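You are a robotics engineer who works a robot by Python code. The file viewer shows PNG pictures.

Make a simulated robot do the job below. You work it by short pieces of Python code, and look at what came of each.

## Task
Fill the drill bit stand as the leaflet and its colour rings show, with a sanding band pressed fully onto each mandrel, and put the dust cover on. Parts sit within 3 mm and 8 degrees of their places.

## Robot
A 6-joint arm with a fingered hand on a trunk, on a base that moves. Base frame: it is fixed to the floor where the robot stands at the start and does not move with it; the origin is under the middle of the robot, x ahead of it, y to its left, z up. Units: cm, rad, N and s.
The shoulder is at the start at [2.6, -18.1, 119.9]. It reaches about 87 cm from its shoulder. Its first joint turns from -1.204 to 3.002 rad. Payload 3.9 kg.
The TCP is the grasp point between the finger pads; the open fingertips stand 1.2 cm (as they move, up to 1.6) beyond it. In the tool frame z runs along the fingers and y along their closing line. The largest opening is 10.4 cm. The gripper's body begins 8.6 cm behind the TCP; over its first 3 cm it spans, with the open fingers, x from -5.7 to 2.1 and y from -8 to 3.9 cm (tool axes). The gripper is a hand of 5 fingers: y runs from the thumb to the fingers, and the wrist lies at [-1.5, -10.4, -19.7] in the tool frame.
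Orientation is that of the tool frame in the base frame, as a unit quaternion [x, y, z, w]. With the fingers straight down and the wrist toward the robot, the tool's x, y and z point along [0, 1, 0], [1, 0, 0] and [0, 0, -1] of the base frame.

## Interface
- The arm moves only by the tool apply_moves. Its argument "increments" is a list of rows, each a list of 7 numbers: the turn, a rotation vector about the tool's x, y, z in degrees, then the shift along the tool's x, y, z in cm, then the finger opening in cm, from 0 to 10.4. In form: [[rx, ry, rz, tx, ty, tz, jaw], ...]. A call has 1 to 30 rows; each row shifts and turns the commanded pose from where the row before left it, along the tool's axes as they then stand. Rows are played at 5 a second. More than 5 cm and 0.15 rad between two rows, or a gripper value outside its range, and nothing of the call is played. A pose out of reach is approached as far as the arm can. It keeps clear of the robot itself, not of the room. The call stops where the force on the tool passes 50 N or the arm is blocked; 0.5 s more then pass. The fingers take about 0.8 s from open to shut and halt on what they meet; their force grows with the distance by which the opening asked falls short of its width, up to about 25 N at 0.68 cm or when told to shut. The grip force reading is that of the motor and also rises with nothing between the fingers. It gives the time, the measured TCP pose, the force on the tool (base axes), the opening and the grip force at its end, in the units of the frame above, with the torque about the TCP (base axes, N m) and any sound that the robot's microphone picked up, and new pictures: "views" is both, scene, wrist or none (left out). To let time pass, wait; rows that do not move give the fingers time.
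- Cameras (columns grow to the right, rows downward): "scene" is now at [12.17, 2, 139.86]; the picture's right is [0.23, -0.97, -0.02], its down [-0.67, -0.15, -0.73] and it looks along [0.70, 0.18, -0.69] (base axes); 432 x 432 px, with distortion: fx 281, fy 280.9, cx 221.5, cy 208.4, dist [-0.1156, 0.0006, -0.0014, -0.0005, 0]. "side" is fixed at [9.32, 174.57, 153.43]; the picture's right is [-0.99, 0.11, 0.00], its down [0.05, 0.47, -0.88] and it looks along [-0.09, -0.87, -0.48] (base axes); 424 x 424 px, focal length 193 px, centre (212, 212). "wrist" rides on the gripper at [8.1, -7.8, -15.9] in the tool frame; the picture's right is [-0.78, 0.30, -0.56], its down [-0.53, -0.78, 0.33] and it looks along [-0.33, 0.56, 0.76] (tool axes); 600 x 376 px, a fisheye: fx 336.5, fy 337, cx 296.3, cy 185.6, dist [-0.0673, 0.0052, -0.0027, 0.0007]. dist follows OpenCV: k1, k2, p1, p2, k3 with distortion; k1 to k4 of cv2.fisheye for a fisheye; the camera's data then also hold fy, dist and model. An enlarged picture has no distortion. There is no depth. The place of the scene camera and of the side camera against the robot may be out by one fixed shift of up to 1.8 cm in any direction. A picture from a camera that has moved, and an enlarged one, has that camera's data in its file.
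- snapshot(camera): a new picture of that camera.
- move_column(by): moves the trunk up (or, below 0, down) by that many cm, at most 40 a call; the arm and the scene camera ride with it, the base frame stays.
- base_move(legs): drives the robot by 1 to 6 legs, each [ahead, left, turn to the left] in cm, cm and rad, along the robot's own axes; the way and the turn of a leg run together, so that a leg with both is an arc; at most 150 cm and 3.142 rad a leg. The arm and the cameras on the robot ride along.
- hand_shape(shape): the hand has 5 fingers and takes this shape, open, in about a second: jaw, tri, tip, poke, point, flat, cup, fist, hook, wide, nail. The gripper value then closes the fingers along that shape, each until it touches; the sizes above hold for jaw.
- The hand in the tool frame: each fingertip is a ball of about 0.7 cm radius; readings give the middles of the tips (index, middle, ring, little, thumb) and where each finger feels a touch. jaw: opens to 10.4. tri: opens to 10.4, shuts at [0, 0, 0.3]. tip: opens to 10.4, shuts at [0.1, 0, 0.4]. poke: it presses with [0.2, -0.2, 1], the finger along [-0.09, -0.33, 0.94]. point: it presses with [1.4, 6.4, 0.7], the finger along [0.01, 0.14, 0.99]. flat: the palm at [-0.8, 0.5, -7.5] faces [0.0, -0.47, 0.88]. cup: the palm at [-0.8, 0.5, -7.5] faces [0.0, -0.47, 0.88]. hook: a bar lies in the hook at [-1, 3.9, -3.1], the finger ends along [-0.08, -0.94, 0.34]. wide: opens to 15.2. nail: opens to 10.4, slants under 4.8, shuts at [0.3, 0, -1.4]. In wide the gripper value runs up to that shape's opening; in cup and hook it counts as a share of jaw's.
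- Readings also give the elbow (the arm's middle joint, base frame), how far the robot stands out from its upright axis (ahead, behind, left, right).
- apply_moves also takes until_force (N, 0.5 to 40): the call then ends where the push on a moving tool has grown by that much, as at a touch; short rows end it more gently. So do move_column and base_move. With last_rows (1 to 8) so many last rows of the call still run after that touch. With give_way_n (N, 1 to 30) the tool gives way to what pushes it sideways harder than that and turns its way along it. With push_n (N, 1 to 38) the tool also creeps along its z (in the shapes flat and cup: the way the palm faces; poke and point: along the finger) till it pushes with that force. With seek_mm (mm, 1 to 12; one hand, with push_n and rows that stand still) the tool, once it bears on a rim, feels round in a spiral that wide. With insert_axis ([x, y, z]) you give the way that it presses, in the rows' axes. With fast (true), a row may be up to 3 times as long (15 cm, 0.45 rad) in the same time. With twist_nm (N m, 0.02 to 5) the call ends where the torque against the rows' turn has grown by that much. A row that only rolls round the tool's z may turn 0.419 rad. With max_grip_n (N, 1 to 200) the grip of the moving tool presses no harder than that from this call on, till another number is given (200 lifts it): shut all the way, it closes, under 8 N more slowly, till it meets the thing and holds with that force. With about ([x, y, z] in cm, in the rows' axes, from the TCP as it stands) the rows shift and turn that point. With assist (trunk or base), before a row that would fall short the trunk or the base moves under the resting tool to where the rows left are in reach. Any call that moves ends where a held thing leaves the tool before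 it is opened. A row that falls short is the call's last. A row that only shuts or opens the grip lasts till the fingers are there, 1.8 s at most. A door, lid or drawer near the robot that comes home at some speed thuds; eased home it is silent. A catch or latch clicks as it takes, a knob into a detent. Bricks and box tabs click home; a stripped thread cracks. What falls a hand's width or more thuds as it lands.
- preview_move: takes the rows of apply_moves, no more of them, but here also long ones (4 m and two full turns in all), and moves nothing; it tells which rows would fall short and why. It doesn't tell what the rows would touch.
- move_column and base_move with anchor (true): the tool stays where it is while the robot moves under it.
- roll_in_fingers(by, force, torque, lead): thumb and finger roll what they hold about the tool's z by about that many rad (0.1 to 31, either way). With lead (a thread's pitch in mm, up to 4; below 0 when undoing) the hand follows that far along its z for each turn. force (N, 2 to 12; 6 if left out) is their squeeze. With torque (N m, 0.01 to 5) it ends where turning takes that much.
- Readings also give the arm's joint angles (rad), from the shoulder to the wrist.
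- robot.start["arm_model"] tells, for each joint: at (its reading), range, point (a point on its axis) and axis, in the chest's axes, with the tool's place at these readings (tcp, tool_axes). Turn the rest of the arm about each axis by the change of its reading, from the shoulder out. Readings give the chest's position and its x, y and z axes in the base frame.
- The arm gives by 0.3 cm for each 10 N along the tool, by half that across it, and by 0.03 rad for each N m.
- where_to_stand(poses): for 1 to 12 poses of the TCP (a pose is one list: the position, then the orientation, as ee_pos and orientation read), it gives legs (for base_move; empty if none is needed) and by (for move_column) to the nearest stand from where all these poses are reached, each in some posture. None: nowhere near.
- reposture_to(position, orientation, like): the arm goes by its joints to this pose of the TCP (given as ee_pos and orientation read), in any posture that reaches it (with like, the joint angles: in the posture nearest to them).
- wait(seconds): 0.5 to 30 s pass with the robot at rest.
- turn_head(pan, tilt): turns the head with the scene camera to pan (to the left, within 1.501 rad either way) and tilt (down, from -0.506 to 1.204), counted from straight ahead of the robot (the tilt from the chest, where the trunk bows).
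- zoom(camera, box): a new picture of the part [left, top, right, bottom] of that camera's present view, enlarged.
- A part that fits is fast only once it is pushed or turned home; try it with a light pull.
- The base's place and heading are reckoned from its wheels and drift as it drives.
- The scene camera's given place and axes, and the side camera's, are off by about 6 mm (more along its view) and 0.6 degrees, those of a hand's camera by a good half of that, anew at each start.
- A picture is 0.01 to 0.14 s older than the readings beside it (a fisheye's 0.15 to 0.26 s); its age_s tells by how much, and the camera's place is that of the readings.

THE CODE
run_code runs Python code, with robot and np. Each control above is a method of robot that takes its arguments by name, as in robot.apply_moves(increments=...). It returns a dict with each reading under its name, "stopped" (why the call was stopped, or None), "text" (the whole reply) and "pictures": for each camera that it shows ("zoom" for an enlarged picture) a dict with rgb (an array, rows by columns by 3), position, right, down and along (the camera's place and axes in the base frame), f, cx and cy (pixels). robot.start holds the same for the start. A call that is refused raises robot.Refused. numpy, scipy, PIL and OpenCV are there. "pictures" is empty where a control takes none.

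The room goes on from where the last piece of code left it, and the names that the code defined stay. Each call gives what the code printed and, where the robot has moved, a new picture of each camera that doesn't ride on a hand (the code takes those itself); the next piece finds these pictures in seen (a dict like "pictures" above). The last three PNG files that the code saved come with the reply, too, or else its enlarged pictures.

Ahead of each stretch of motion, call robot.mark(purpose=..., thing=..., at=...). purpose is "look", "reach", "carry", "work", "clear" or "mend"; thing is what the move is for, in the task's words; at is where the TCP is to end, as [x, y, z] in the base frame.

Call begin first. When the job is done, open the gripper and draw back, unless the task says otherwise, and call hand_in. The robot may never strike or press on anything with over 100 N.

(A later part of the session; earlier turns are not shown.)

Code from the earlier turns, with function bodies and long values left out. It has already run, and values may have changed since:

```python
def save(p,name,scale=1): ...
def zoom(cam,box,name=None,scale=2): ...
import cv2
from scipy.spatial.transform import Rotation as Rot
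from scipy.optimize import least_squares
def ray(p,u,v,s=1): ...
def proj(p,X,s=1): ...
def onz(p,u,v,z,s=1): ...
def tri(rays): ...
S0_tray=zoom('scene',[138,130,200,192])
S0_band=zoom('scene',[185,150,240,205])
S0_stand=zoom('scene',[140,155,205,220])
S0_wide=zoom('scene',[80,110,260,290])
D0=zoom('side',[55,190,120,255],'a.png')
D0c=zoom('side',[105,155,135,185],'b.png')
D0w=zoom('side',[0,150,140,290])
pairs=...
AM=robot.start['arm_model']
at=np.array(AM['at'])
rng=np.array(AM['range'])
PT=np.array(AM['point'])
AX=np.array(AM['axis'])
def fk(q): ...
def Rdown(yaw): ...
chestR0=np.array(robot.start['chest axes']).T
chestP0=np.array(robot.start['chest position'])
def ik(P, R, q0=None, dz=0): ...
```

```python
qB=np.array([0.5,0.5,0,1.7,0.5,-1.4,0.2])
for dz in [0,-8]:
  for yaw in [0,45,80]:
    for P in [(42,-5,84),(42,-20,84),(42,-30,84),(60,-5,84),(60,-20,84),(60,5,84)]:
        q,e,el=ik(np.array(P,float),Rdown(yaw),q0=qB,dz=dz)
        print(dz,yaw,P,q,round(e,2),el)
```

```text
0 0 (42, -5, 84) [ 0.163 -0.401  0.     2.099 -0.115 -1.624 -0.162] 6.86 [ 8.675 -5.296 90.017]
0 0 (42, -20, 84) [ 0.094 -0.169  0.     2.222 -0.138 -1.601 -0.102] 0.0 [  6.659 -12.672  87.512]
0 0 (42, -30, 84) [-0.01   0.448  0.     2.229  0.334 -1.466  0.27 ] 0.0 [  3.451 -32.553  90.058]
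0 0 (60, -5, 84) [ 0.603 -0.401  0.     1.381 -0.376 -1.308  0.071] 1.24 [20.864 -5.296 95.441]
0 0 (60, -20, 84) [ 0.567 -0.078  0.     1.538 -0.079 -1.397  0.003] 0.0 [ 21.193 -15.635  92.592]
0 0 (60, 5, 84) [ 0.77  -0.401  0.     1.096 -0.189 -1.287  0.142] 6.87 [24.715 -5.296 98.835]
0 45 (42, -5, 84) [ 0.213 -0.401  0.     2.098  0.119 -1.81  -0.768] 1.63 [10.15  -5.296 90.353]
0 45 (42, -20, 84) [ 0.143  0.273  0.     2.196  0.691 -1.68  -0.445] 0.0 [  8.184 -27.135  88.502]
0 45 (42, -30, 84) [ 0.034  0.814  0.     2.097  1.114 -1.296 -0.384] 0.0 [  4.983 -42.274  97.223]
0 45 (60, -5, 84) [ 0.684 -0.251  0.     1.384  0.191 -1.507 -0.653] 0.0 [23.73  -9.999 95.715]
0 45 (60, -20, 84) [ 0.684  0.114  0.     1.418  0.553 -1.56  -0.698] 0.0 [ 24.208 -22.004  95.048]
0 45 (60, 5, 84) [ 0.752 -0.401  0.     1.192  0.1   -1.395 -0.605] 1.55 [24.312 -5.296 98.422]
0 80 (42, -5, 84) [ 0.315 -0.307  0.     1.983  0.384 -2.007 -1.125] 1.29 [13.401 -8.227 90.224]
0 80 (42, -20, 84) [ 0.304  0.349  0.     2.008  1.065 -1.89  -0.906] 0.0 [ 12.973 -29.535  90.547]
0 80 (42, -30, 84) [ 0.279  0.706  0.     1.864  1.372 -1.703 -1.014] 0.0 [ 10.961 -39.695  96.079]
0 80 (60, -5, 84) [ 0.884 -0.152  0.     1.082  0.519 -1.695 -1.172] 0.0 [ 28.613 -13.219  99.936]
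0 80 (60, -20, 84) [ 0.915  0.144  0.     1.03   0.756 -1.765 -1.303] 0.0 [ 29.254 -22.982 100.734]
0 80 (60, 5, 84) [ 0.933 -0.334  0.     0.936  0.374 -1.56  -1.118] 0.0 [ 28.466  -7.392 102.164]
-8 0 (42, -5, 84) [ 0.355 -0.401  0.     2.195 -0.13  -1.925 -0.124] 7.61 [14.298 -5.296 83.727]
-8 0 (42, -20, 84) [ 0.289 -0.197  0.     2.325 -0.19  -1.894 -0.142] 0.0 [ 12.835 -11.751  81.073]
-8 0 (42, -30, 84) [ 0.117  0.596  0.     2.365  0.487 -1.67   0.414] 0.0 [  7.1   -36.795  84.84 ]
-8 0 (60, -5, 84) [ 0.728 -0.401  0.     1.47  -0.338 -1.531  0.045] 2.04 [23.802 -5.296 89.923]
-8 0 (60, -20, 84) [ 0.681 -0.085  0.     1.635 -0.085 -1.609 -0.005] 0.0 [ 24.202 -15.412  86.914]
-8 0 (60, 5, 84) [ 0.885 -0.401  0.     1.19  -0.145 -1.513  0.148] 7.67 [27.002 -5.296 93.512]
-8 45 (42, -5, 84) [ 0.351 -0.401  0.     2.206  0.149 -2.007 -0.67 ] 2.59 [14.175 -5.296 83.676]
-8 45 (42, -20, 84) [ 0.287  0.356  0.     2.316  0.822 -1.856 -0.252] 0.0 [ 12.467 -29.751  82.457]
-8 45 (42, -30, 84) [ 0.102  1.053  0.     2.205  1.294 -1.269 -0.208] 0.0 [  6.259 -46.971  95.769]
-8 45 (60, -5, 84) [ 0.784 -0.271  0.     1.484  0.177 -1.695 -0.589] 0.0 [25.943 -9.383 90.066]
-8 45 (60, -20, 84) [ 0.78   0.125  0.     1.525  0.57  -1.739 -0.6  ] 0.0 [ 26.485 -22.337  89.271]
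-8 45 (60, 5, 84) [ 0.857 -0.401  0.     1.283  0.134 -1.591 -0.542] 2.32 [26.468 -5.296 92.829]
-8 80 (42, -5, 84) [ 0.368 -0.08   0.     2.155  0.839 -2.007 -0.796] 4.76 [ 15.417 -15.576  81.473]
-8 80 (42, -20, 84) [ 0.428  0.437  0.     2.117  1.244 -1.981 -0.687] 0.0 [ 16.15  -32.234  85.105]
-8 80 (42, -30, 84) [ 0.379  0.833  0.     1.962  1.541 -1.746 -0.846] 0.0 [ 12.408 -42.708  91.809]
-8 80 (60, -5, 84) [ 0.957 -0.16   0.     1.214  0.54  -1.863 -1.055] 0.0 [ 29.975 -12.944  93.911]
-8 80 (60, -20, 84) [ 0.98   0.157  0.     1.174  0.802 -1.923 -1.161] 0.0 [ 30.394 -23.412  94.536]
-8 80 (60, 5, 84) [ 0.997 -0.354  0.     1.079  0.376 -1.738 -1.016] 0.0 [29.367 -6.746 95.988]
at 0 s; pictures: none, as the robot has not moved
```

```python
robot.mark(purpose='reach',thing='first mandrel',at=[49.6,-24.1,106.5])
r=robot.hand_shape(shape='tip')
print(r['text'])
w=robot.snapshot(camera='wrist'); save(w['pictures']['wrist'],'a.png',2)
zoom('side',[130,130,185,185],'b.png')
print(onz(robot.start['pictures']['scene'],162,303,0), onz(robot.start['pictures']['scene'],374,383,0))
for k,uv in dict(k1=(329,416),o1=(425,441),o2=(536,423),p1=(351,501),p2=(461,540),k2=(634,510)).items():
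    print(k,onz(S0_band,*uv,80.35,2))
```

```text
clock: 0.9
ee_pos: [49.52, -24.12, 106.61]
orientation: [0.707, 0.707, 0.0, -0.001]
ft_force: [0.1, 0.8, -0.4]
ft_torque: [0.01, 0.01, 0.0]
opening: 10.32
finger_force: 0.0
shape: tip
fingertips: [[-0.01, 5.84, 0.3], [-0.97, -0.4, -4.23], [-2.47, -0.77, -5.1], [-3.61, -0.97, -5.59], [0.02, -5.91, 0.2]]
joint angles: [0.826, 0.571, 0.0, 1.962, -2.508, 2.012, -2.913]
elbow: [24.23, -35.88, 101.97]
trunk travel left (down, up): [-30.5, 15.2]
robot x, y, heading: [0.11, 0.36, -0.003]
stands out: [56.2, 30.5, 28.4, 43.4]
chest position: [-1.19, -0.44, 120.17]
chest axes: [[0.998, 0.0002, -0.0634], [0.0, 1.0, 0.0029], [0.0634, -0.0029, 0.998]]
head pan, tilt: [0.236, 0.696]
[75.55 52.95  0.  ] [ 56.418 -57.184   0.   ]
k1 [87.917 26.82  80.35 ]
o1 [87.476 24.468 80.35 ]
o2 [88.641 22.201 80.35 ]
p1 [85.036 25.505 80.35 ]
p2 [84.217 22.795 80.35 ]
k2 [86.034 19.351 80.35 ]
at 1 s; pictures: scene, side, a.png, b.png
```

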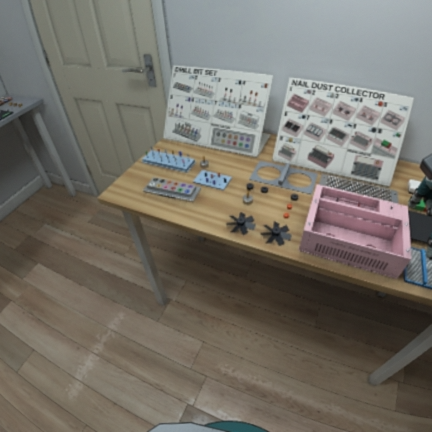

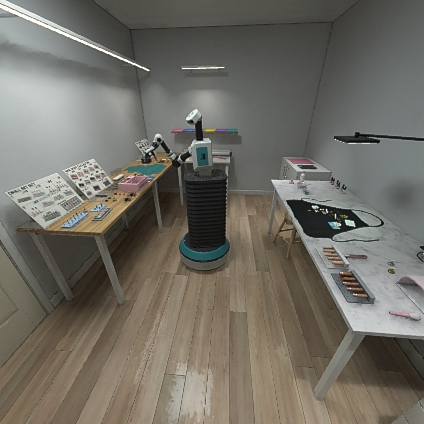

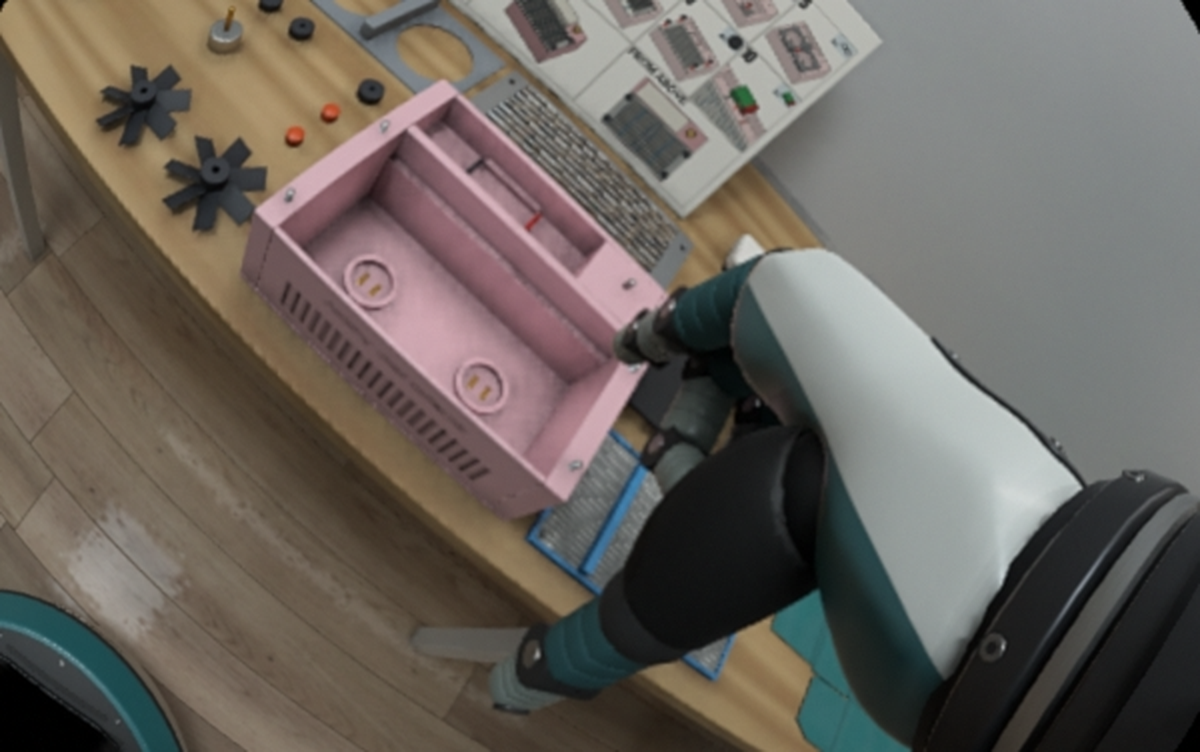

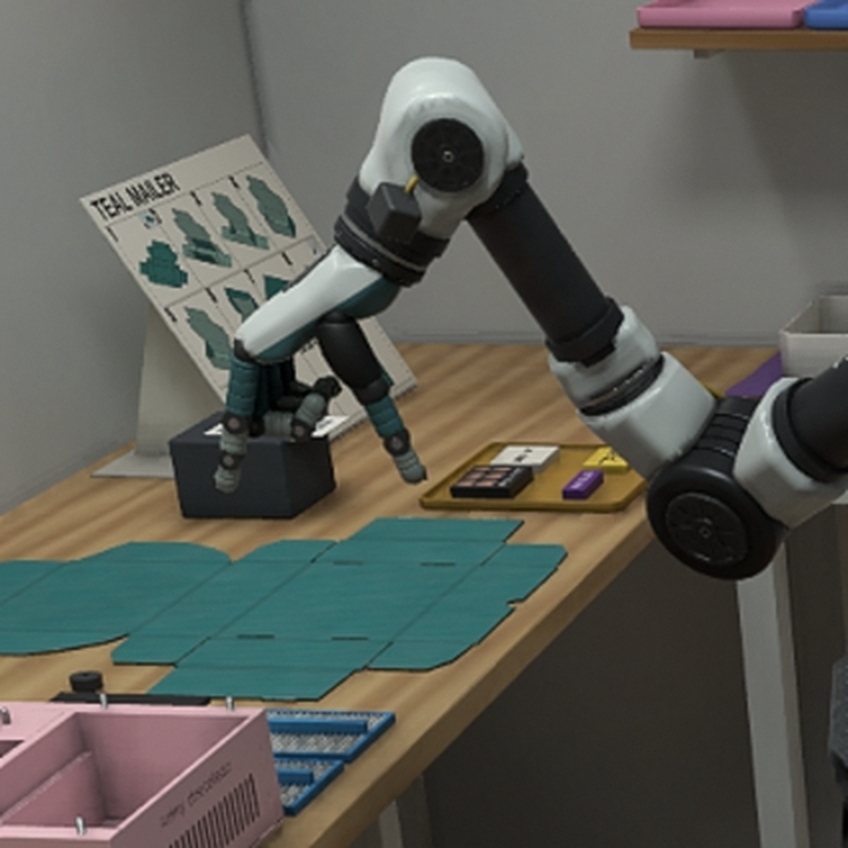

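```python
WP=[(78.5,42.7,85),(77.1,29.7,90),(98.1,51.3,89),(94.6,51.9,84),(95.4,35.5,84),(86,19.4,81.5),(86,19.4,88)]
def evalstand(bx,by,hd,yaw,dz,verbose=True):
    Rb=Rot.from_euler('z',hd,degrees=True).as_matrix()
    out=[]
    for P in WP:
        Pr=Rb.T@(np.array(P)-[bx,by,0]); R=Rdown(yaw-hd)
        q,e,el=ik(Pr,R,q0=qB,dz=dz)
        m=np.minimum(q-rng[:,0],rng[:,1]-q); m[2]=9
        h=R.T@(np.array([10,-2,137+dz])-Pr)
        az=np.degrees(np.arctan2(h[0],-h[1])); elv=np.degrees(np.arctan2(-h[2],np.hypot(h[0],h[1])))
        elw=Rb@el+[bx,by,0]
        if verbose: print(Pr,q.round(2),'e%.2f m%.2f az%.0f el%.0f d%.0f'%(e,m.min(),az,elv,np.linalg.norm(h)),'elbow a %.0f z %.0f'%(elw@[.986,-.166,0],elw[2]))
for c in [(39,62,-9.6,40,0),(41,70,-20,42,0),(41,70,-20,42,-5),(42,76,-25,42,-5)]:
    print(c,'a=',c[0]*.986-c[1]*.166); evalstand(*c)
```

```text
(39, 62, -9.6, 40, 0) a= 28.162
[ 42.165 -12.442  85.   ] [ 0.23 -0.13  0.    2.18  0.37 -1.88 -0.67] e0.00 m0.12 az68 el57 d62 elbow a 39 z 88
[ 42.953 -25.494  90.   ] [ 0.22  0.67  0.    2.19  1.1  -1.58 -0.33] e0.00 m0.32 az85 el49 d62 elbow a 38 z 95
[60.057 -0.694 89.   ] [ 0.77 -0.34  0.    1.38  0.14 -1.6  -0.66] e0.00 m0.06 az48 el44 d69 elbow a 53 z 98
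[56.506 -0.686 84.   ] [ 0.61 -0.37  0.    1.48  0.11 -1.56 -0.72] e0.00 m0.03 az48 el49 d71 elbow a 49 z 95
[ 60.03  -16.723  84.   ] [ 0.7   0.05  0.    1.4   0.52 -1.59 -0.75] e0.00 m0.42 az66 el45 d74 elbow a 53 z 95
[ 53.446 -34.165  81.5  ] [ 0.52  0.52  0.    1.47  1.   -1.52 -0.84] e0.00 m0.49 az86 el46 d77 elbow a 46 z 96
[ 53.446 -34.165  88.   ] [ 0.57  0.57  0.    1.58  1.05 -1.63 -0.72] e0.00 m0.38 az86 el42 d73 elbow a 47 z 97
(41, 70, -20, 42, 0) a= 28.806
[ 44.576 -12.828  85.   ] [ 0.33 -0.03  0.    2.04  0.57 -1.92 -0.77] e0.00 m0.09 az79 el55 d63 elbow a 40 z 89
[ 47.706 -25.523  90.   ] [ 0.46  0.51  0.    1.92  1.11 -1.78 -0.64] e0.00 m0.23 az94 el47 d65 elbow a 39 z 94
[60.052  1.957 89.   ] [ 0.84 -0.35  0.    1.26  0.24 -1.64 -0.82] e0.00 m0.05 az57 el44 d69 elbow a 54 z 100
[56.558  1.324 84.   ] [ 0.67 -0.36  0.    1.39  0.21 -1.62 -0.88] e0.00 m0.04 az58 el49 d71 elbow a 50 z 96
[ 62.919 -13.813  84.   ] [ 0.87  0.01  0.    1.1   0.57 -1.58 -0.98] e0.00 m0.41 az75 el44 d76 elbow a 54 z 99
[ 59.592 -32.158  81.5  ] [ 0.86  0.36  0.    0.97  0.87 -1.59 -1.21] e0.00 m0.42 az93 el44 d80 elbow a 50 z 101
[ 59.592 -32.158  88.   ] [ 0.89  0.39  0.    1.13  0.9  -1.72 -1.08] e0.00 m0.29 az93 el40 d76 elbow a 50 z 102
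(41, 70, -20, 42, -5) a= 28.806
[ 44.576 -12.828  85.   ] [ 0.4   0.01  0.    2.12  0.66 -2.01 -0.65] e0.57 m0.00 az79 el52 d59 elbow a 42 z 85
[ 47.706 -25.523  90.   ] [ 0.54  0.55  0.    1.97  1.19 -1.86 -0.54] e0.00 m0.15 az94 el43 d61 elbow a 40 z 91
[60.052  1.957 89.   ] [ 0.9  -0.36  0.    1.31  0.24 -1.74 -0.77] e0.00 m0.04 az57 el41 d66 elbow a 55 z 97
[56.558  1.324 84.   ] [ 0.73 -0.38  0.    1.46  0.2  -1.73 -0.83] e0.00 m0.02 az58 el46 d67 elbow a 51 z 93
[ 62.919 -13.813  84.   ] [ 0.91  0.01  0.    1.19  0.57 -1.69 -0.91] e0.00 m0.32 az75 el42 d72 elbow a 54 z 96
[ 59.592 -32.158  81.5  ] [ 0.88  0.39  0.    1.1   0.9  -1.69 -1.11] e0.00 m0.31 az93 el41 d77 elbow a 50 z 96
[ 59.592 -32.158  88.   ] [ 0.94  0.41  0.    1.2   0.93 -1.81 -1.  ] e0.00 m0.19 az93 el37 d73 elbow a 51 z 98
(42, 76, -25, 42, -5) a= 28.796
[ 47.153 -14.754  85.   ] [ 0.49  0.09  0.    1.99  0.76 -2.01 -0.71] e0.06 m0.00 az86 el50 d61 elbow a 42 z 86
[ 51.379 -27.128  90.   ] [ 0.68  0.48  0.    1.74  1.14 -1.92 -0.73] e0.00 m0.08 az98 el41 d64 elbow a 41 z 93
[61.283  1.323 89.   ] [ 0.97 -0.31  0.    1.21  0.33 -1.74 -0.84] e0.00 m0.09 az63 el40 d67 elbow a 55 z 98
[57.857  0.388 84.   ] [ 0.79 -0.33  0.    1.37  0.29 -1.74 -0.89] e0.00 m0.08 az64 el45 d68 elbow a 52 z 94
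[ 65.513 -14.138  84.   ] [ 1.07  0.02  0.    0.9   0.6  -1.62 -1.06] e0.00 m0.39 az79 el40 d74 elbow a 55 z 100
[ 63.798 -32.702  81.5  ] [ 1.3   0.32  0.    0.33  0.74 -1.51 -1.49] e0.28 m0.29 az97 el39 d80 elbow a 53 z 108
[ 63.798 -32.702  88.   ] [ 1.26  0.34  0.    0.61  0.77 -1.71 -1.32] e0.00 m0.30 az97 el35 d76 elbow a 53 z 106
at 1 s; pictures: none, as the robot has not moved
```

```python
evalstand(39.5,69,-15,42,0)
P=np.array([55,-22,99.]); R=Rdown(45)
q,e,el=ik(P,R,q0=qB); print(q,e,el)
for P2,yw in [((55,-25,100),30),((52,-28,98),45),((55,-30,100),57)]:
    print(P2,yw,ik(np.array(P2,float),Rdown(yw),q0=qB))
```

```text
[ 44.478 -15.31   85.   ] [ 0.3   0.07  0.    2.08  0.63 -1.86 -0.67] e0.00 m0.15 az78 el55 d64 elbow a 39 z 89
[ 46.49  -28.229  90.   ] [ 0.38  0.65  0.    1.97  1.18 -1.66 -0.56] e0.00 m0.35 az93 el46 d65 elbow a 37 z 96
[61.184 -1.93  89.   ] [ 0.84 -0.27  0.    1.29  0.27 -1.63 -0.77] e0.00 m0.13 az57 el43 d70 elbow a 54 z 99
[57.648 -2.256 84.   ] [ 0.67 -0.29  0.    1.41  0.24 -1.6  -0.82] e0.00 m0.11 az57 el48 d71 elbow a 50 z 96
[ 62.666 -17.891  84.   ] [ 0.84  0.08  0.    1.16  0.6  -1.57 -0.93] e0.00 m0.44 az74 el44 d76 elbow a 53 z 99
[ 57.753 -35.875  81.5  ] [ 0.78  0.45  0.    1.07  0.95 -1.57 -1.14] e0.00 m0.44 az92 el43 d81 elbow a 49 z 100
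[ 57.753 -35.875  88.   ] [ 0.82  0.49  0.    1.21  0.98 -1.69 -1.01] e0.00 m0.31 az92 el40 d76 elbow a 49 z 101
[ 0.771  0.238  0.     1.806  0.732 -1.947 -0.42 ] 6.163410080248954e-12 [ 25.82  -26.025  97.552]
(55, -25, 100) 30 (array([ 0.748,  0.28 ,  0.   ,  1.862,  0.625, -1.913, -0.23 ]), np.float64(5.48816287355809e-14), array([ 25.083, -27.369,  97.311]))
(52, -28, 98) 45 (array([ 0.658,  0.504,  0.   ,  1.881,  0.994, -1.843, -0.369]), np.float64(1.8728597802275782e-11), array([ 21.352, -34.221,  97.726]))
(55, -30, 100) 57 (array([ 0.849,  0.484,  0.   ,  1.613,  1.063, -1.933, -0.64 ]), np.float64(1.0184147888653286e-13), array([ 25.483, -33.627, 101.475]))
at 1 s; pictures: none, as the robot has not moved
```

```python
def quat(R): return Rot.from_matrix(R).as_quat().tolist()
P=np.array([52,-28,101.]); R=Rdown(50)
q,e,el=ik(P,R,q0=qB); print(q,e,el)
robot.mark(purpose='reach',thing='first mandrel',at=P.tolist())
try:
    r=robot.reposture_to(position=P.tolist(),orientation=quat(R),like=q.tolist())
    print(r['text'])
except robot.Refused as ex: print('REFUSED',ex)
```

```text
[ 0.744  0.516  0.     1.851  1.076 -1.918 -0.401] 1.286491200858928e-10 [ 23.087 -34.568  99.58 ]
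clock: 8.8
ee_pos: [51.96, -27.99, 101.08]
orientation: [0.342, 0.94, 0.002, 0.001]
ft_force: [0.1, -0.3, 0.5]
ft_torque: [-0.01, 0.03, 0.02]
opening: 10.42
finger_force: 0.0
shape: tip
fingertips: [[0.01, 5.85, 0.28], [-0.86, -0.34, -4.68], [-2.52, -0.65, -5.52], [-3.66, -0.79, -6.15], [0.01, -5.96, 0.23]]
joint angles: [0.74, 0.513, 0.0, 1.864, 1.072, -1.92, -0.396]
elbow: [23.1, -34.37, 99.56]
trunk travel left (down, up): [-30.5, 15.2]
robot x, y, heading: [0.11, 0.36, -0.003]
stands out: [58.2, 30.5, 28.4, 42.4]
chest position: [-1.29, -0.35, 120.29]
chest axes: [[0.9981, 0.0002, -0.0617], [0.0, 1.0, 0.003], [0.0617, -0.003, 0.9981]]
head pan, tilt: [0.236, 0.696]
at 9 s; pictures: scene, side
```

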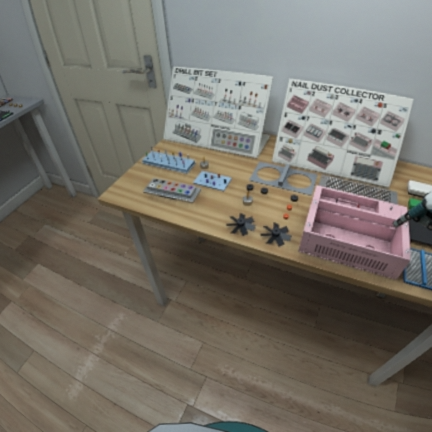

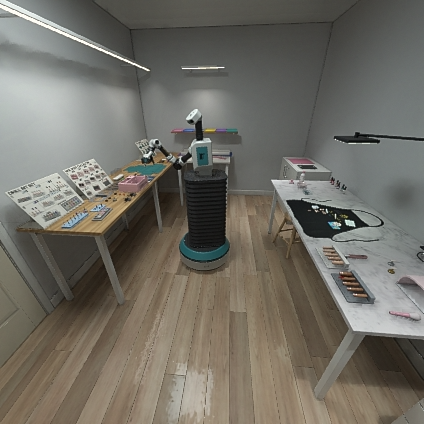

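```python
robot.mark(purpose='reach',thing='drill bit stand and its parts',at=[82.5,28.5,101])
r=robot.base_move(legs=[[30.3,73.3,-0.259]])
print(r['text'])
```

```text
clock: 13.5
ee_pos: [83.17, 28.11, 101.04]
orientation: [0.466, 0.885, 0.0, 0.0]
ft_force: [0.1, 0.5, 0.3]
ft_torque: [-0.01, -0.03, 0.0]
opening: 10.42
finger_force: 0.0
shape: tip
fingertips: [[0.01, 5.85, 0.28], [-0.86, -0.34, -4.68], [-2.52, -0.65, -5.52], [-3.66, -0.79, -6.15], [0.01, -5.96, 0.23]]
joint angles: [0.742, 0.51, 0.0, 1.862, 1.072, -1.923, -0.394]
elbow: [53.45, 29.84, 99.98]
trunk travel left (down, up): [-30.8, 15.0]
robot x, y, heading: [40.65, 68.9, -0.27]
stands out: [58.3, 31.7, 28.4, 42.3]
chest position: [39.41, 68.86, 120.28]
chest axes: [[0.9618, -0.2666, -0.062], [0.2673, 0.9636, 0.0026], [0.059, -0.0191, 0.9981]]
head pan, tilt: [0.236, 0.696]
at 13 s; pictures: scene, side
```

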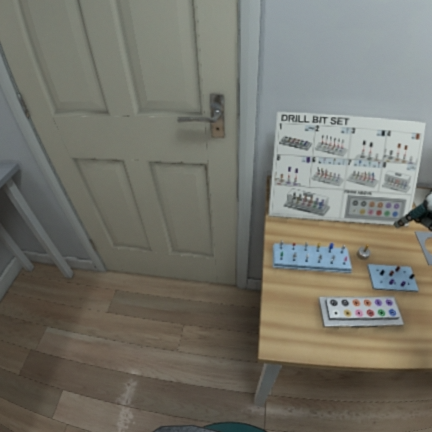

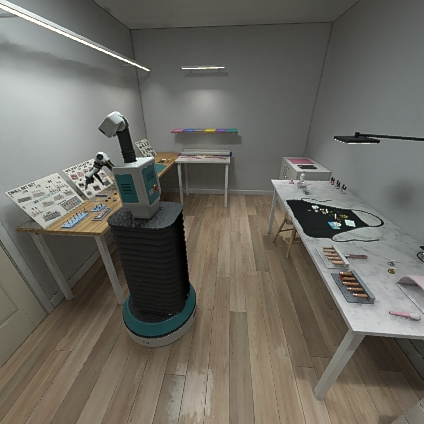

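```python
robot.mark(purpose='look',thing='drill bit stand, bits and sanding bands',at=[83.2,28.1,101])
r=robot.turn_head(pan=-0.40,tilt=0.88)
last=r
SC=r['pictures']['scene']; print({k:v for k,v in SC.items() if k!='rgb'})
def zoom_at(cam,X,half,name=None,scale=2,base=None):
    p=base if base is not None else robot.snapshot(camera=cam)['pictures'][cam]
    u,v=proj(p,X)[0]
    H,W=p['rgb'].shape[:2]
    hw=half*(W/H)
    u=min(max(u,hw),W-hw); v=min(max(v,half),H-half)
    return zoom(cam,[float(u-hw),float(v-half),float(u+hw),float(v+half)],name,scale)
S1_stand=zoom_at('scene',[79,36,82],48,'a.png',base=SC)
S1_tray=zoom_at('scene',[95,43.5,82],48,'b.png',base=SC)
w=robot.snapshot(camera='wrist'); W1=w['pictures']['wrist']; save(W1,'c.png',2)
```

```text
{'position': array([ 49.5 ,  62.27, 138.39]), 'right': array([-0.622, -0.783,  0.021]), 'down': array([-0.64 ,  0.492, -0.591]), 'along': array([ 0.452, -0.381, -0.807]), 'f': 281.0, 'cx': 221.5, 'cy': 208.4, 'fy': 280.9, 'dist': array([-0.116,  0.001, -0.001, -0.001,  0.   ]), 'model': 'radial', 'age_s': 0.1}
at 15 s; pictures: scene, side, a.png, b.png, c.png
```

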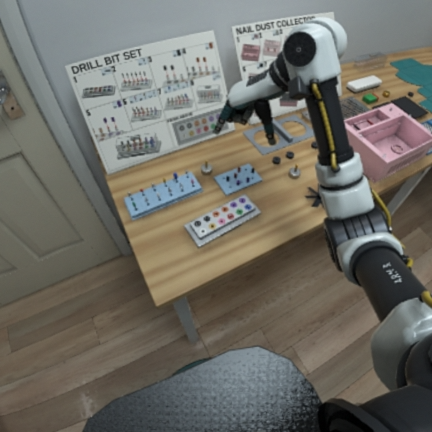

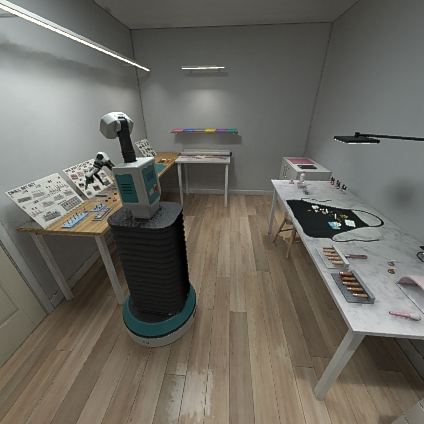

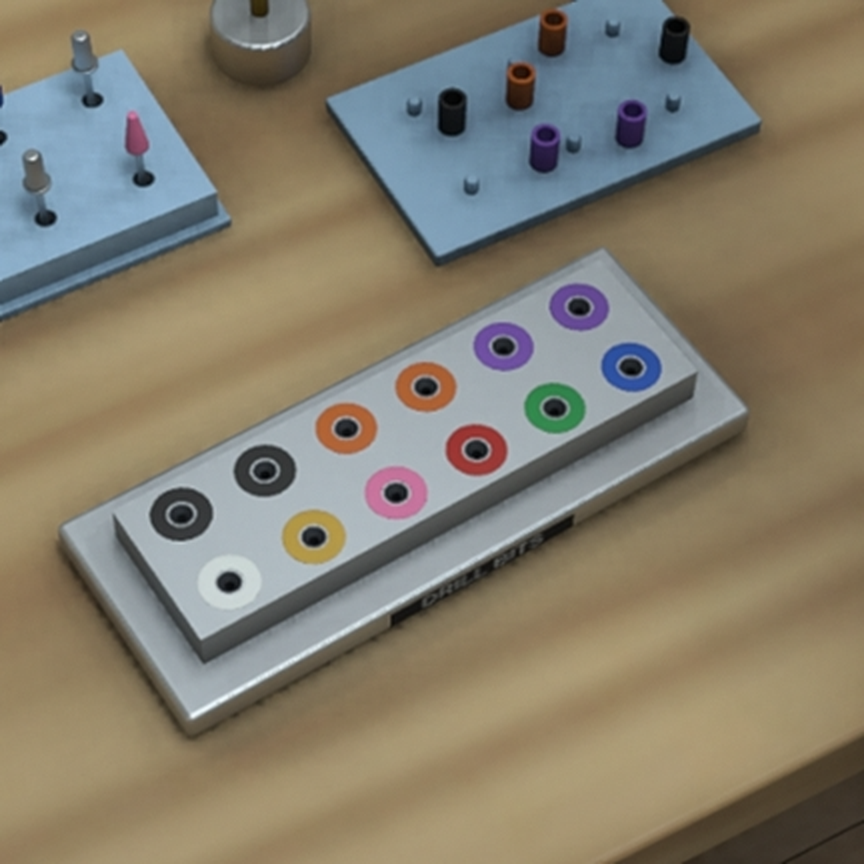

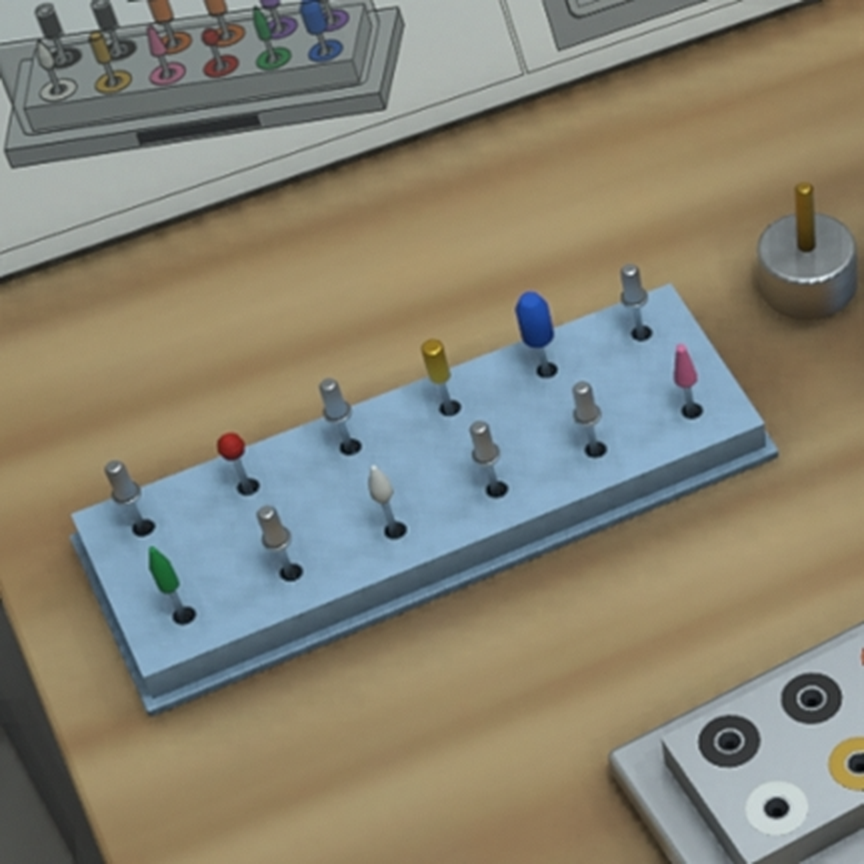

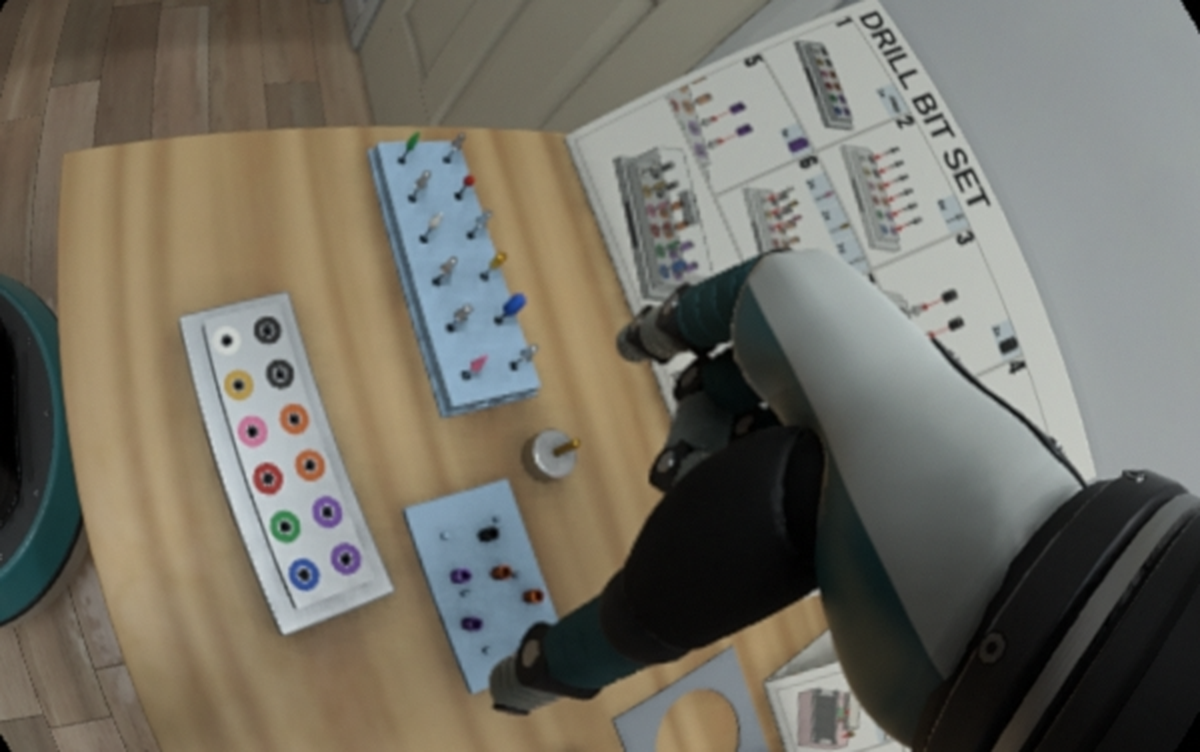

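```python
Wz1=zoom('wrist',[70,140,230,240],'a.png')
Wz2=zoom('wrist',[185,135,295,204],'b.png')
print({k:v for k,v in Wz2.items() if k!='rgb'},Wz2['rgb'].shape)
zoom('scene',[165,158,209,202],'c.png');
print(r['text'])
```

```text
{'position': array([ 72.12,  30.29, 116.93]), 'right': array([ 0.683, -0.472,  0.557]), 'down': array([-0.337, -0.88 , -0.334]), 'along': array([ 0.648,  0.04 , -0.76 ]), 'f': 1737.3, 'cx': 606.8, 'cy': 387.9, 'age_s': 0.194} (600, 600, 3)
clock: 14.9
ee_pos: [83.26, 28.01, 100.93]
orientation: [0.466, 0.885, 0.001, 0.0]
ft_force: [-0.4, -1.2, 0.3]
ft_torque: [0.0, 0.01, 0.0]
opening: 10.42
finger_force: 0.1
shape: tip
fingertips: [[0.01, 5.85, 0.28], [-0.86, -0.34, -4.68], [-2.52, -0.65, -5.52], [-3.66, -0.79, -6.15], [0.01, -5.96, 0.23]]
joint angles: [0.74, 0.511, 0.0, 1.862, 1.072, -1.922, -0.394]
elbow: [53.78, 29.76, 99.2]
trunk travel left (down, up): [-30.8, 15.0]
robot x, y, heading: [40.64, 68.89, -0.27]
stands out: [58.3, 31.7, 28.4, 42.4]
chest position: [39.38, 68.82, 120.28]
chest axes: [[0.9618, -0.2667, -0.0618], [0.2673, 0.9636, 0.003], [0.0587, -0.0194, 0.9981]]
head pan, tilt: [-0.401, 0.881]
at 15 s; pictures: a.png, b.png, c.png
```

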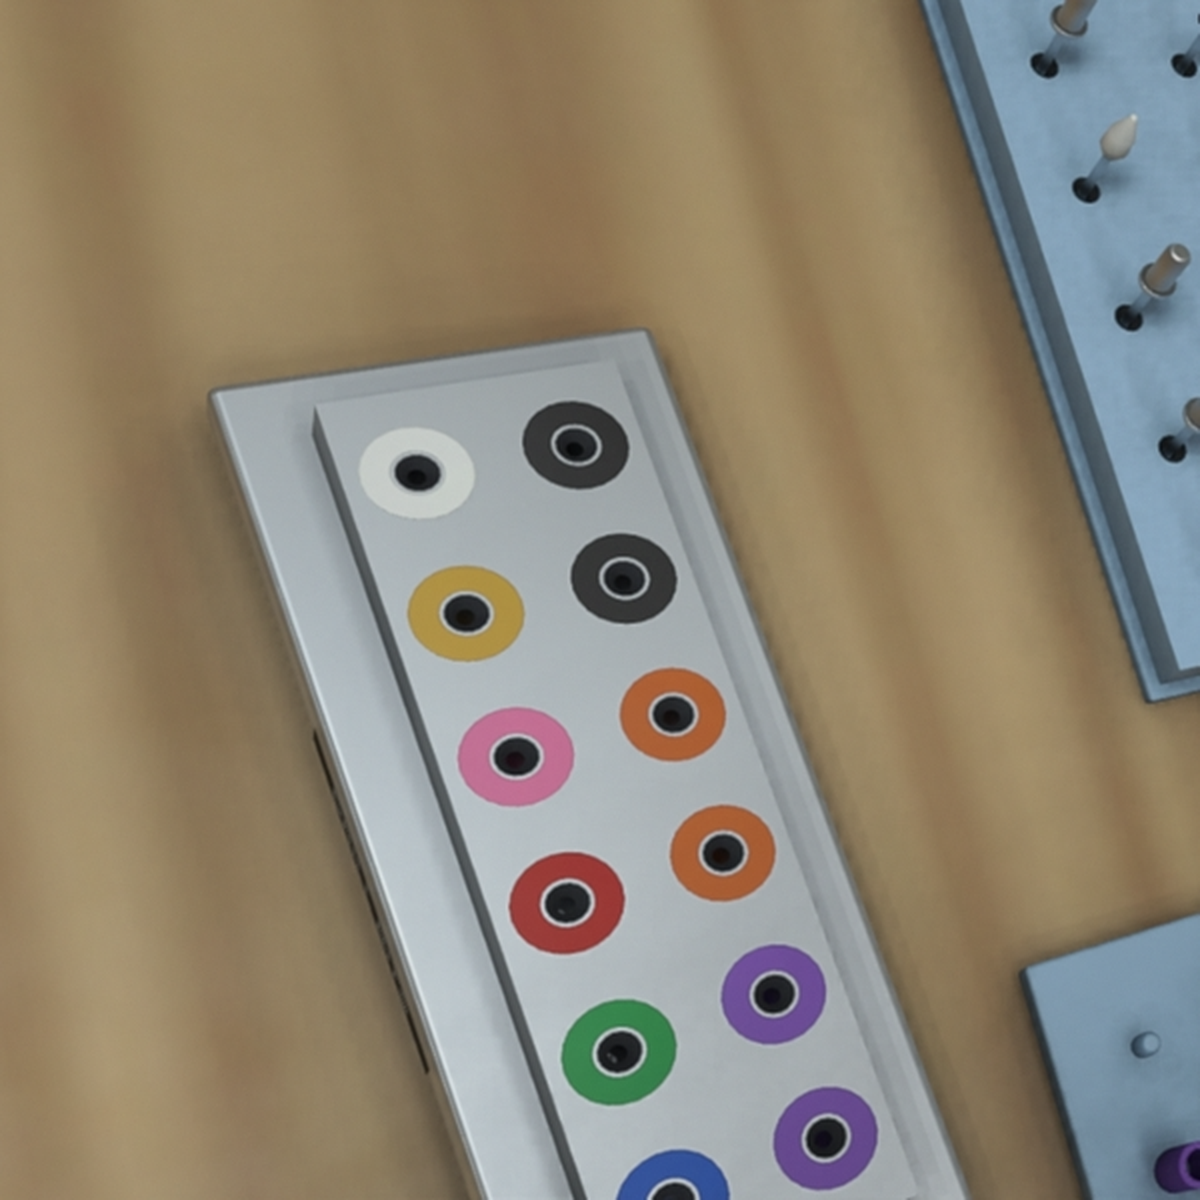

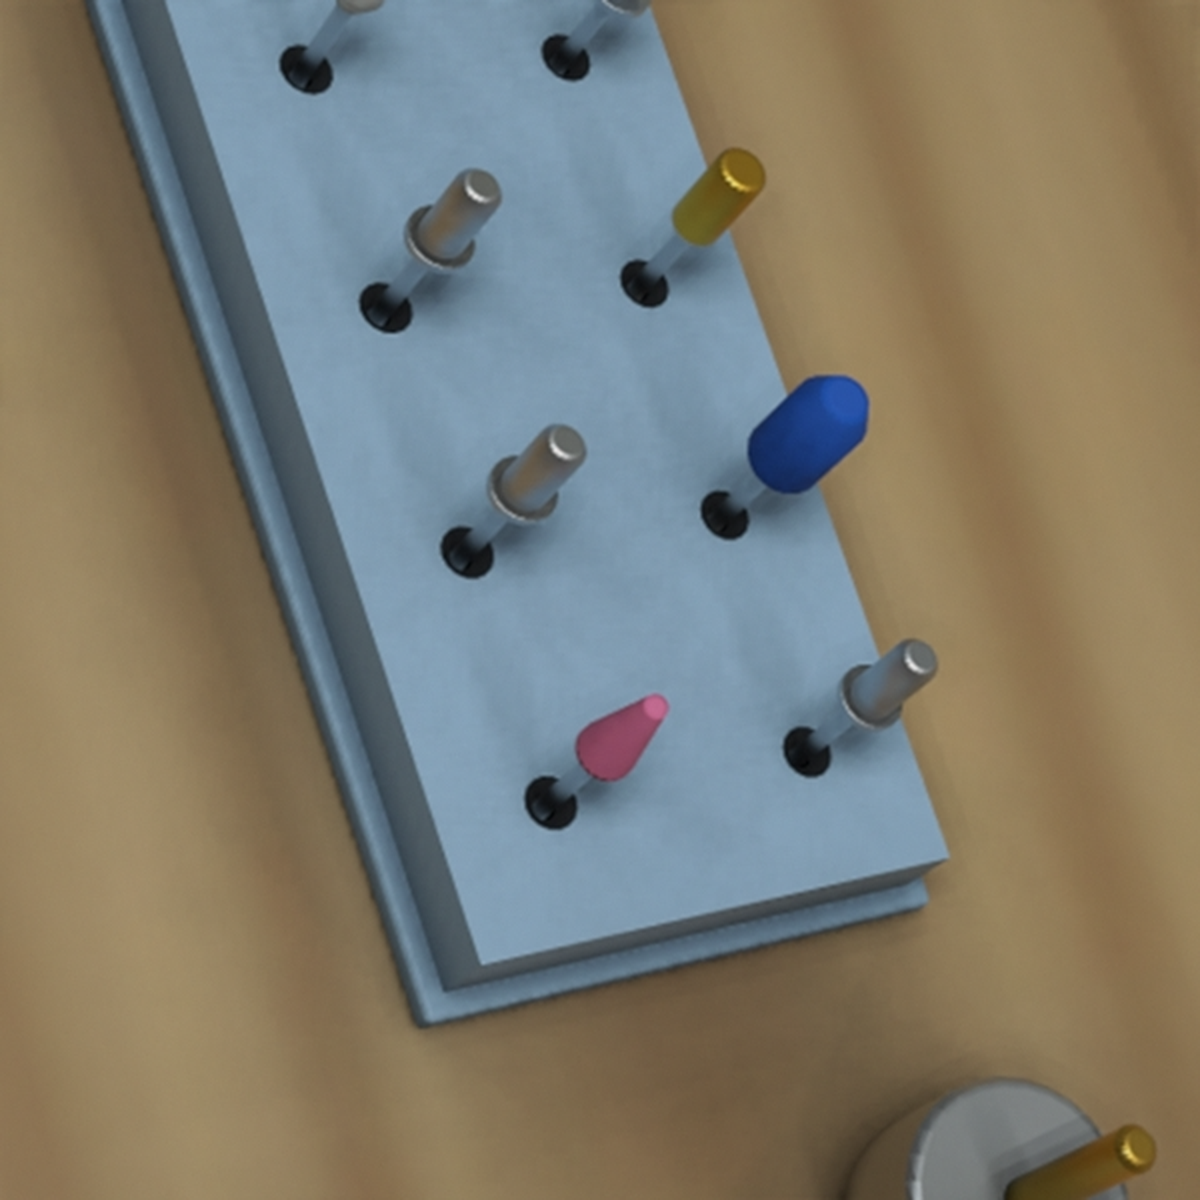

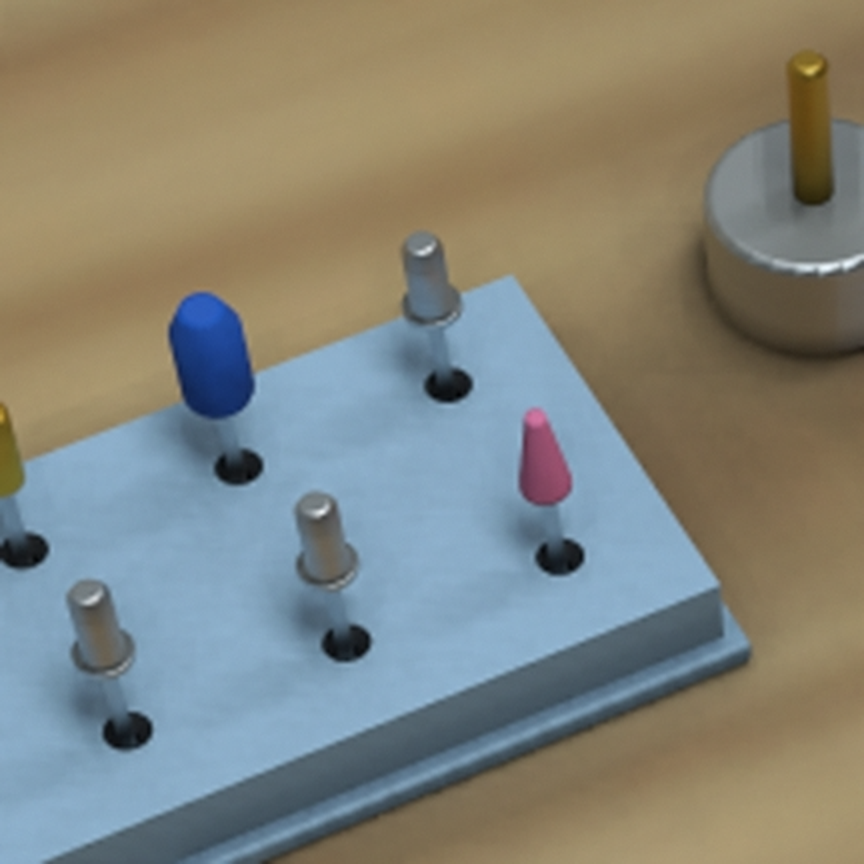

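```python
from scipy.ndimage import map_coordinates, gaussian_filter1d
def camRT(p):
    R=np.stack([p['right'],p['down'],p['along']],1).astype(float)
    U,_,V=np.linalg.svd(R); return U@V,np.array(p['position'],float)
def withpose(p,R,t):
    q=dict(p); q['right'],q['down'],q['along'],q['position']=R[:,0],R[:,1],R[:,2],t; return q
def toolRT(r): return Rot.from_quat(r['orientation']).as_matrix(),np.array(r['ee_pos'],float)
Rt,tt=toolRT(robot.start); 
Rw,tw=camRT(Wz2); Rt,tt=toolRT(last)
print('wrist cam in tool',Rt.T@(tw-tt)); print(Rt.T@Rw)
RCT=Rt.T@Rw; TCT=Rt.T@(tw-tt)
def Rz(a): return Rot.from_euler('z',a).as_matrix()
def grid(g):
    x,y,z,a,pl,pr=g
    # index: row 0 back, row 1 front; column 0 left
    return np.array([np.array([x,y,z])+Rz(a)@np.array([(0.5-i)*pr,(2.5-j)*pl,0]) for i in range(2) for j in range(6)])
man={'Ss':(S1_stand,2,[(181,514),(265,470),(346,428),(426,386),(503,346),(579,307),(229,582),(314,537),(396,492),(476,449),(555,408),(631,367)]),
     'St':(S1_tray,2,[(143,527),(247,486),(350,446),(450,407),(546,369),(641,333),(184,615),(290,572),(395,530),(496,489),(595,449),(691,410)]),
     'Ws':(W1,2,[(267,330),(280,374),(295,419),(310,465),(327,512),(346,558),(227,340),(238,385),(252,431),(267,479),(285,526),(304,574)]),
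     'Wt':(W1,2,[(447,160),(458,196),(470,235),(484,276),(499,320),(514,365),(401,160),(411,198),(422,238),(436,281),(450,326),(466,374)])}
def corr(p,d):
    R,t=camRT(p); return withpose(p,R@Rot.from_rotvec(d[:3]).as_matrix(),t+R@d[3:])
def f(x):
    gs,gt,dw,ds=x[:6],x[6:12],x[12:18],x[18:24]; res=[]
    for k,(p,s,uv) in man.items():
        res.append(((proj(corr(p,ds if k[0]=='S' else dw),grid(gs if k[1]=='s' else gt),s)-np.array(uv))/1.0).ravel())
    res+= [dw[:3]/0.005,dw[3:]/0.25,ds[:3]/0.01,ds[3:]/1.0]
    return np.concatenate(res)
x0=np.r_[79,36,82,-0.11,2.6,2.6, 95,43.5,81,-0.17,3.2,3.6,np.zeros(12)]
s=least_squares(f,x0); print(s.x.reshape(4,6),np.sqrt(np.mean(s.fun**2)))
GS,GT,DW,DS=s.x.reshape(4,6).copy()
```

```text
wrist cam in tool [  8.198  -7.867 -16.006]
[[-0.775 -0.536 -0.335]
 [ 0.297 -0.777  0.556]
 [-0.558  0.332  0.761]]
[[80.456 35.967 81.516 -0.112  2.672  2.586]
 [96.972 43.507 80.559 -0.179  3.29   3.738]
 [ 0.004 -0.001 -0.001 -0.053  0.015  0.017]
 [ 0.001 -0.003  0.02  -0.127 -0.862 -0.324]] 0.43582605331621094
at 15 s; pictures: none, as the robot has not moved
```

```python
def sample(p,X):
    uv=proj(p,X)-0.5
    img=p['rgb'].astype(float)
    H,W=img.shape[:2]
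    ok=(uv[:,0]>1)&(uv[:,0]<W-2)&(uv[:,1]>1)&(uv[:,1]<H-2)
    return np.stack([map_coordinates(img[...,c],[uv[:,1],uv[:,0]],order=1,mode='nearest') for c in range(3)],1),ok
def fitcircle(p,C,r,search=0.25,mode='any',N=60,fixr=False,tol=0.02,minfrac=0.45,iters=2,ming=6):
    C=np.array(C,float).copy(); th=np.arange(N)*2*np.pi/N; U=np.stack([np.cos(th),np.sin(th),0*th],1)
    rs=np.random.RandomState(0); r0=r
    for it in range(iters):
        rr=np.arange(max(r-search,0.02),r+search+1e-6,0.008)
        X=C+U[:,None,:]*rr[None,:,None]
        v,ok=sample(p,X.reshape(-1,3)); v=v.reshape(N,len(rr),3); ok=ok.reshape(N,-1).all(1)
        g=gaussian_filter1d(v,2.0,axis=1,order=1,mode='nearest')*8
        if mode=='any': m=np.linalg.norm(g,axis=2)
        elif mode=='dark': m=g.sum(2)/1.7
        elif mode=='light': m=-g.sum(2)/1.7
        k=m.argmax(1); mx=m.max(1); ok&=(mx>ming)&(k>0)&(k<len(rr)-1)
        if ok.sum()<N*minfrac: return None
        pts=(U[:,:2]*rr[k][:,None])[ok]
        best=None
        for _ in range(120):
            a=pts[rs.choice(len(pts),3,replace=False)]
            A=np.c_[2*a,np.ones(3)]
            if abs(np.linalg.det(A))<1e-4: continue
            s=np.linalg.solve(A,(a**2).sum(1)); rad=np.sqrt(max(s[2]+s[0]**2+s[1]**2,0))
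            if abs(rad-r0)>0.12*r0+0.02: continue
            inl=abs(np.linalg.norm(pts-s[:2],axis=1)-rad)<tol
            if best is None or inl.sum()>best[0].sum(): best=(inl,s[:2],rad)
        if best is None or best[0].sum()<N*minfrac: return None
        a=pts[best[0]]
        if fixr: s=least_squares(lambda x:np.linalg.norm(a-x,axis=1)-r0,best[1]); c=s.x; r=r0
        else: s=least_squares(lambda x:np.linalg.norm(a-x[:2],axis=1)-x[2],np.r_[best[1],best[2]]); c=s.x[:2]; r=s.x[2]
        C[:2]+=c; search=min(search,0.08)
    return C,r,best[0].mean()*ok.mean()
for p,d,nm in [(S1_stand,DS,'S'),(Wz1,DW,'W')]:
    for i,C in enumerate(grid(GS)):
        o=fitcircle(corr(p,d),C,0.88)
        if o: print(nm,i,o[0]-C,round(o[1],3),round(o[2],2))
for p,d,nm in [(S1_tray,DS,'S'),(Wz2,DW,'W')]:
    for i,C in enumerate(grid(GT)):
        o=fitcircle(corr(p,d),C,0.35,search=0.2,mode='dark')
        if o: print(nm,i,o[0]-C,round(o[1],3),round(o[2],2))
for nm,a,b in [('m10 top',(565,441),(582,388)),('m10 flange',(523,490),(586,414)),('pink top',(655,708),(681,348)),('blue top',(844,400),(531,299)),('yellow top',(740,170),(433,347))]:
    X,e=tri([ray(corr(Wz2,DW),*a,2),ray(corr(S1_tray,DS),*b,2)]); print(nm,X,X[2]-GT[2],e)
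print(grid(GT))
```

```text
S 0 [-0.018  0.005  0.   ] 0.864 0.95
S 1 [-0.02   0.002  0.   ] 0.862 0.98
S 2 [-0.02   0.007  0.   ] 0.868 0.95
S 3 [-0.016  0.006  0.   ] 0.871 0.97
S 4 [-0.015 -0.002  0.   ] 0.871 0.95
S 5 [-0.012  0.003  0.   ] 0.868 1.0
S 6 [-0.013 -0.006  0.   ] 0.851 0.9
S 7 [-0.011  0.006  0.   ] 0.873 0.98
S 8 [-0.012  0.006  0.   ] 0.875 0.92
S 9 [-0.008  0.003  0.   ] 0.865 0.95
S 10 [-0.012  0.007  0.   ] 0.87 0.93
S 11 [-0.01   0.005  0.   ] 0.862 0.95
W 0 [ 0.017 -0.043  0.   ] 0.869 1.0
W 1 [ 0.011 -0.047  0.   ] 0.867 1.0
W 2 [ 0.004 -0.053  0.   ] 0.872 1.0
W 3 [-0.002 -0.059  0.   ] 0.871 1.0
W 4 [-0.008 -0.065  0.   ] 0.871 1.0
W 5 [-0.016 -0.073  0.   ] 0.87 1.0
W 6 [ 0.024 -0.04   0.   ] 0.856 1.0
W 7 [ 0.02  -0.045  0.   ] 0.875 1.0
W 8 [ 0.015 -0.05   0.   ] 0.875 1.0
W 9 [ 0.006 -0.055  0.   ] 0.868 1.0
W 10 [ 0.001 -0.062  0.   ] 0.869 1.0
W 11 [-0.006 -0.068  0.   ] 0.869 0.45
S 0 [-0.05  0.01  0.  ] 0.323 0.85
S 1 [-0.045  0.003  0.   ] 0.334 0.8
S 2 [-0.05  -0.003  0.   ] 0.333 0.73
S 3 [-0.043 -0.006  0.   ] 0.33 0.93
S 4 [-0.052 -0.008  0.   ] 0.33 0.85
S 5 [-0.053 -0.005  0.   ] 0.328 0.87
S 6 [-0.02  -0.004  0.   ] 0.333 0.88
S 7 [-0.035  0.002  0.   ] 0.331 0.88
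S 8 [-0.036  0.001  0.   ] 0.332 0.88
S 9 [-0.039 -0.005  0.   ] 0.328 0.88
S 10 [-0.037 -0.005  0.   ] 0.327 0.87
S 11 [-0.028 -0.002  0.   ] 0.328 0.82
W 2 [-0.019 -0.122  0.   ] 0.341 0.92
W 3 [-0.026 -0.122  0.   ] 0.34 0.9
W 4 [-0.034 -0.124  0.   ] 0.34 0.92
W 5 [-0.039 -0.123  0.   ] 0.341 0.92
W 8 [ 0.015 -0.121  0.   ] 0.342 0.92
W 9 [ 0.006 -0.122  0.   ] 0.342 0.92
W 10 [ 0.    -0.122  0.   ] 0.343 0.92
W 11 [-0.01  -0.122  0.   ] 0.341 0.92
m10 top [94.354 39.044 83.389] 2.8297246734560844 [0.0220628332761656, 0.02206283327615535]
m10 flange [94.423 38.998 82.064] 1.5046099598987581 [0.010698744584359885, 0.010698744584345537]
pink top [93.819 35.77  83.32 ] 2.7606206131641926 [0.007806000258069711, 0.0078060002580986245]
blue top [98.04  38.344 83.707] 3.1475008375351905 [0.0016703117369439005, 0.0016703117369596457]
yellow top [98.557 41.609 83.357] 2.798346899878183 [0.007456480299515604, 0.007456480299508411]
[[100.275  51.269  80.559]
 [ 99.689  48.031  80.559]
 [ 99.104  44.793  80.559]
 [ 98.519  41.556  80.559]
 [ 97.934  38.318  80.559]
 [ 97.348  35.08   80.559]
 [ 96.596  51.934  80.559]
 [ 96.011  48.696  80.559]
 [ 95.426  45.458  80.559]
 [ 94.84   42.22   80.559]
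 [ 94.255  38.983  80.559]
 [ 93.67   35.745  80.559]]
at 15 s; pictures: none, as the robot has not moved
```

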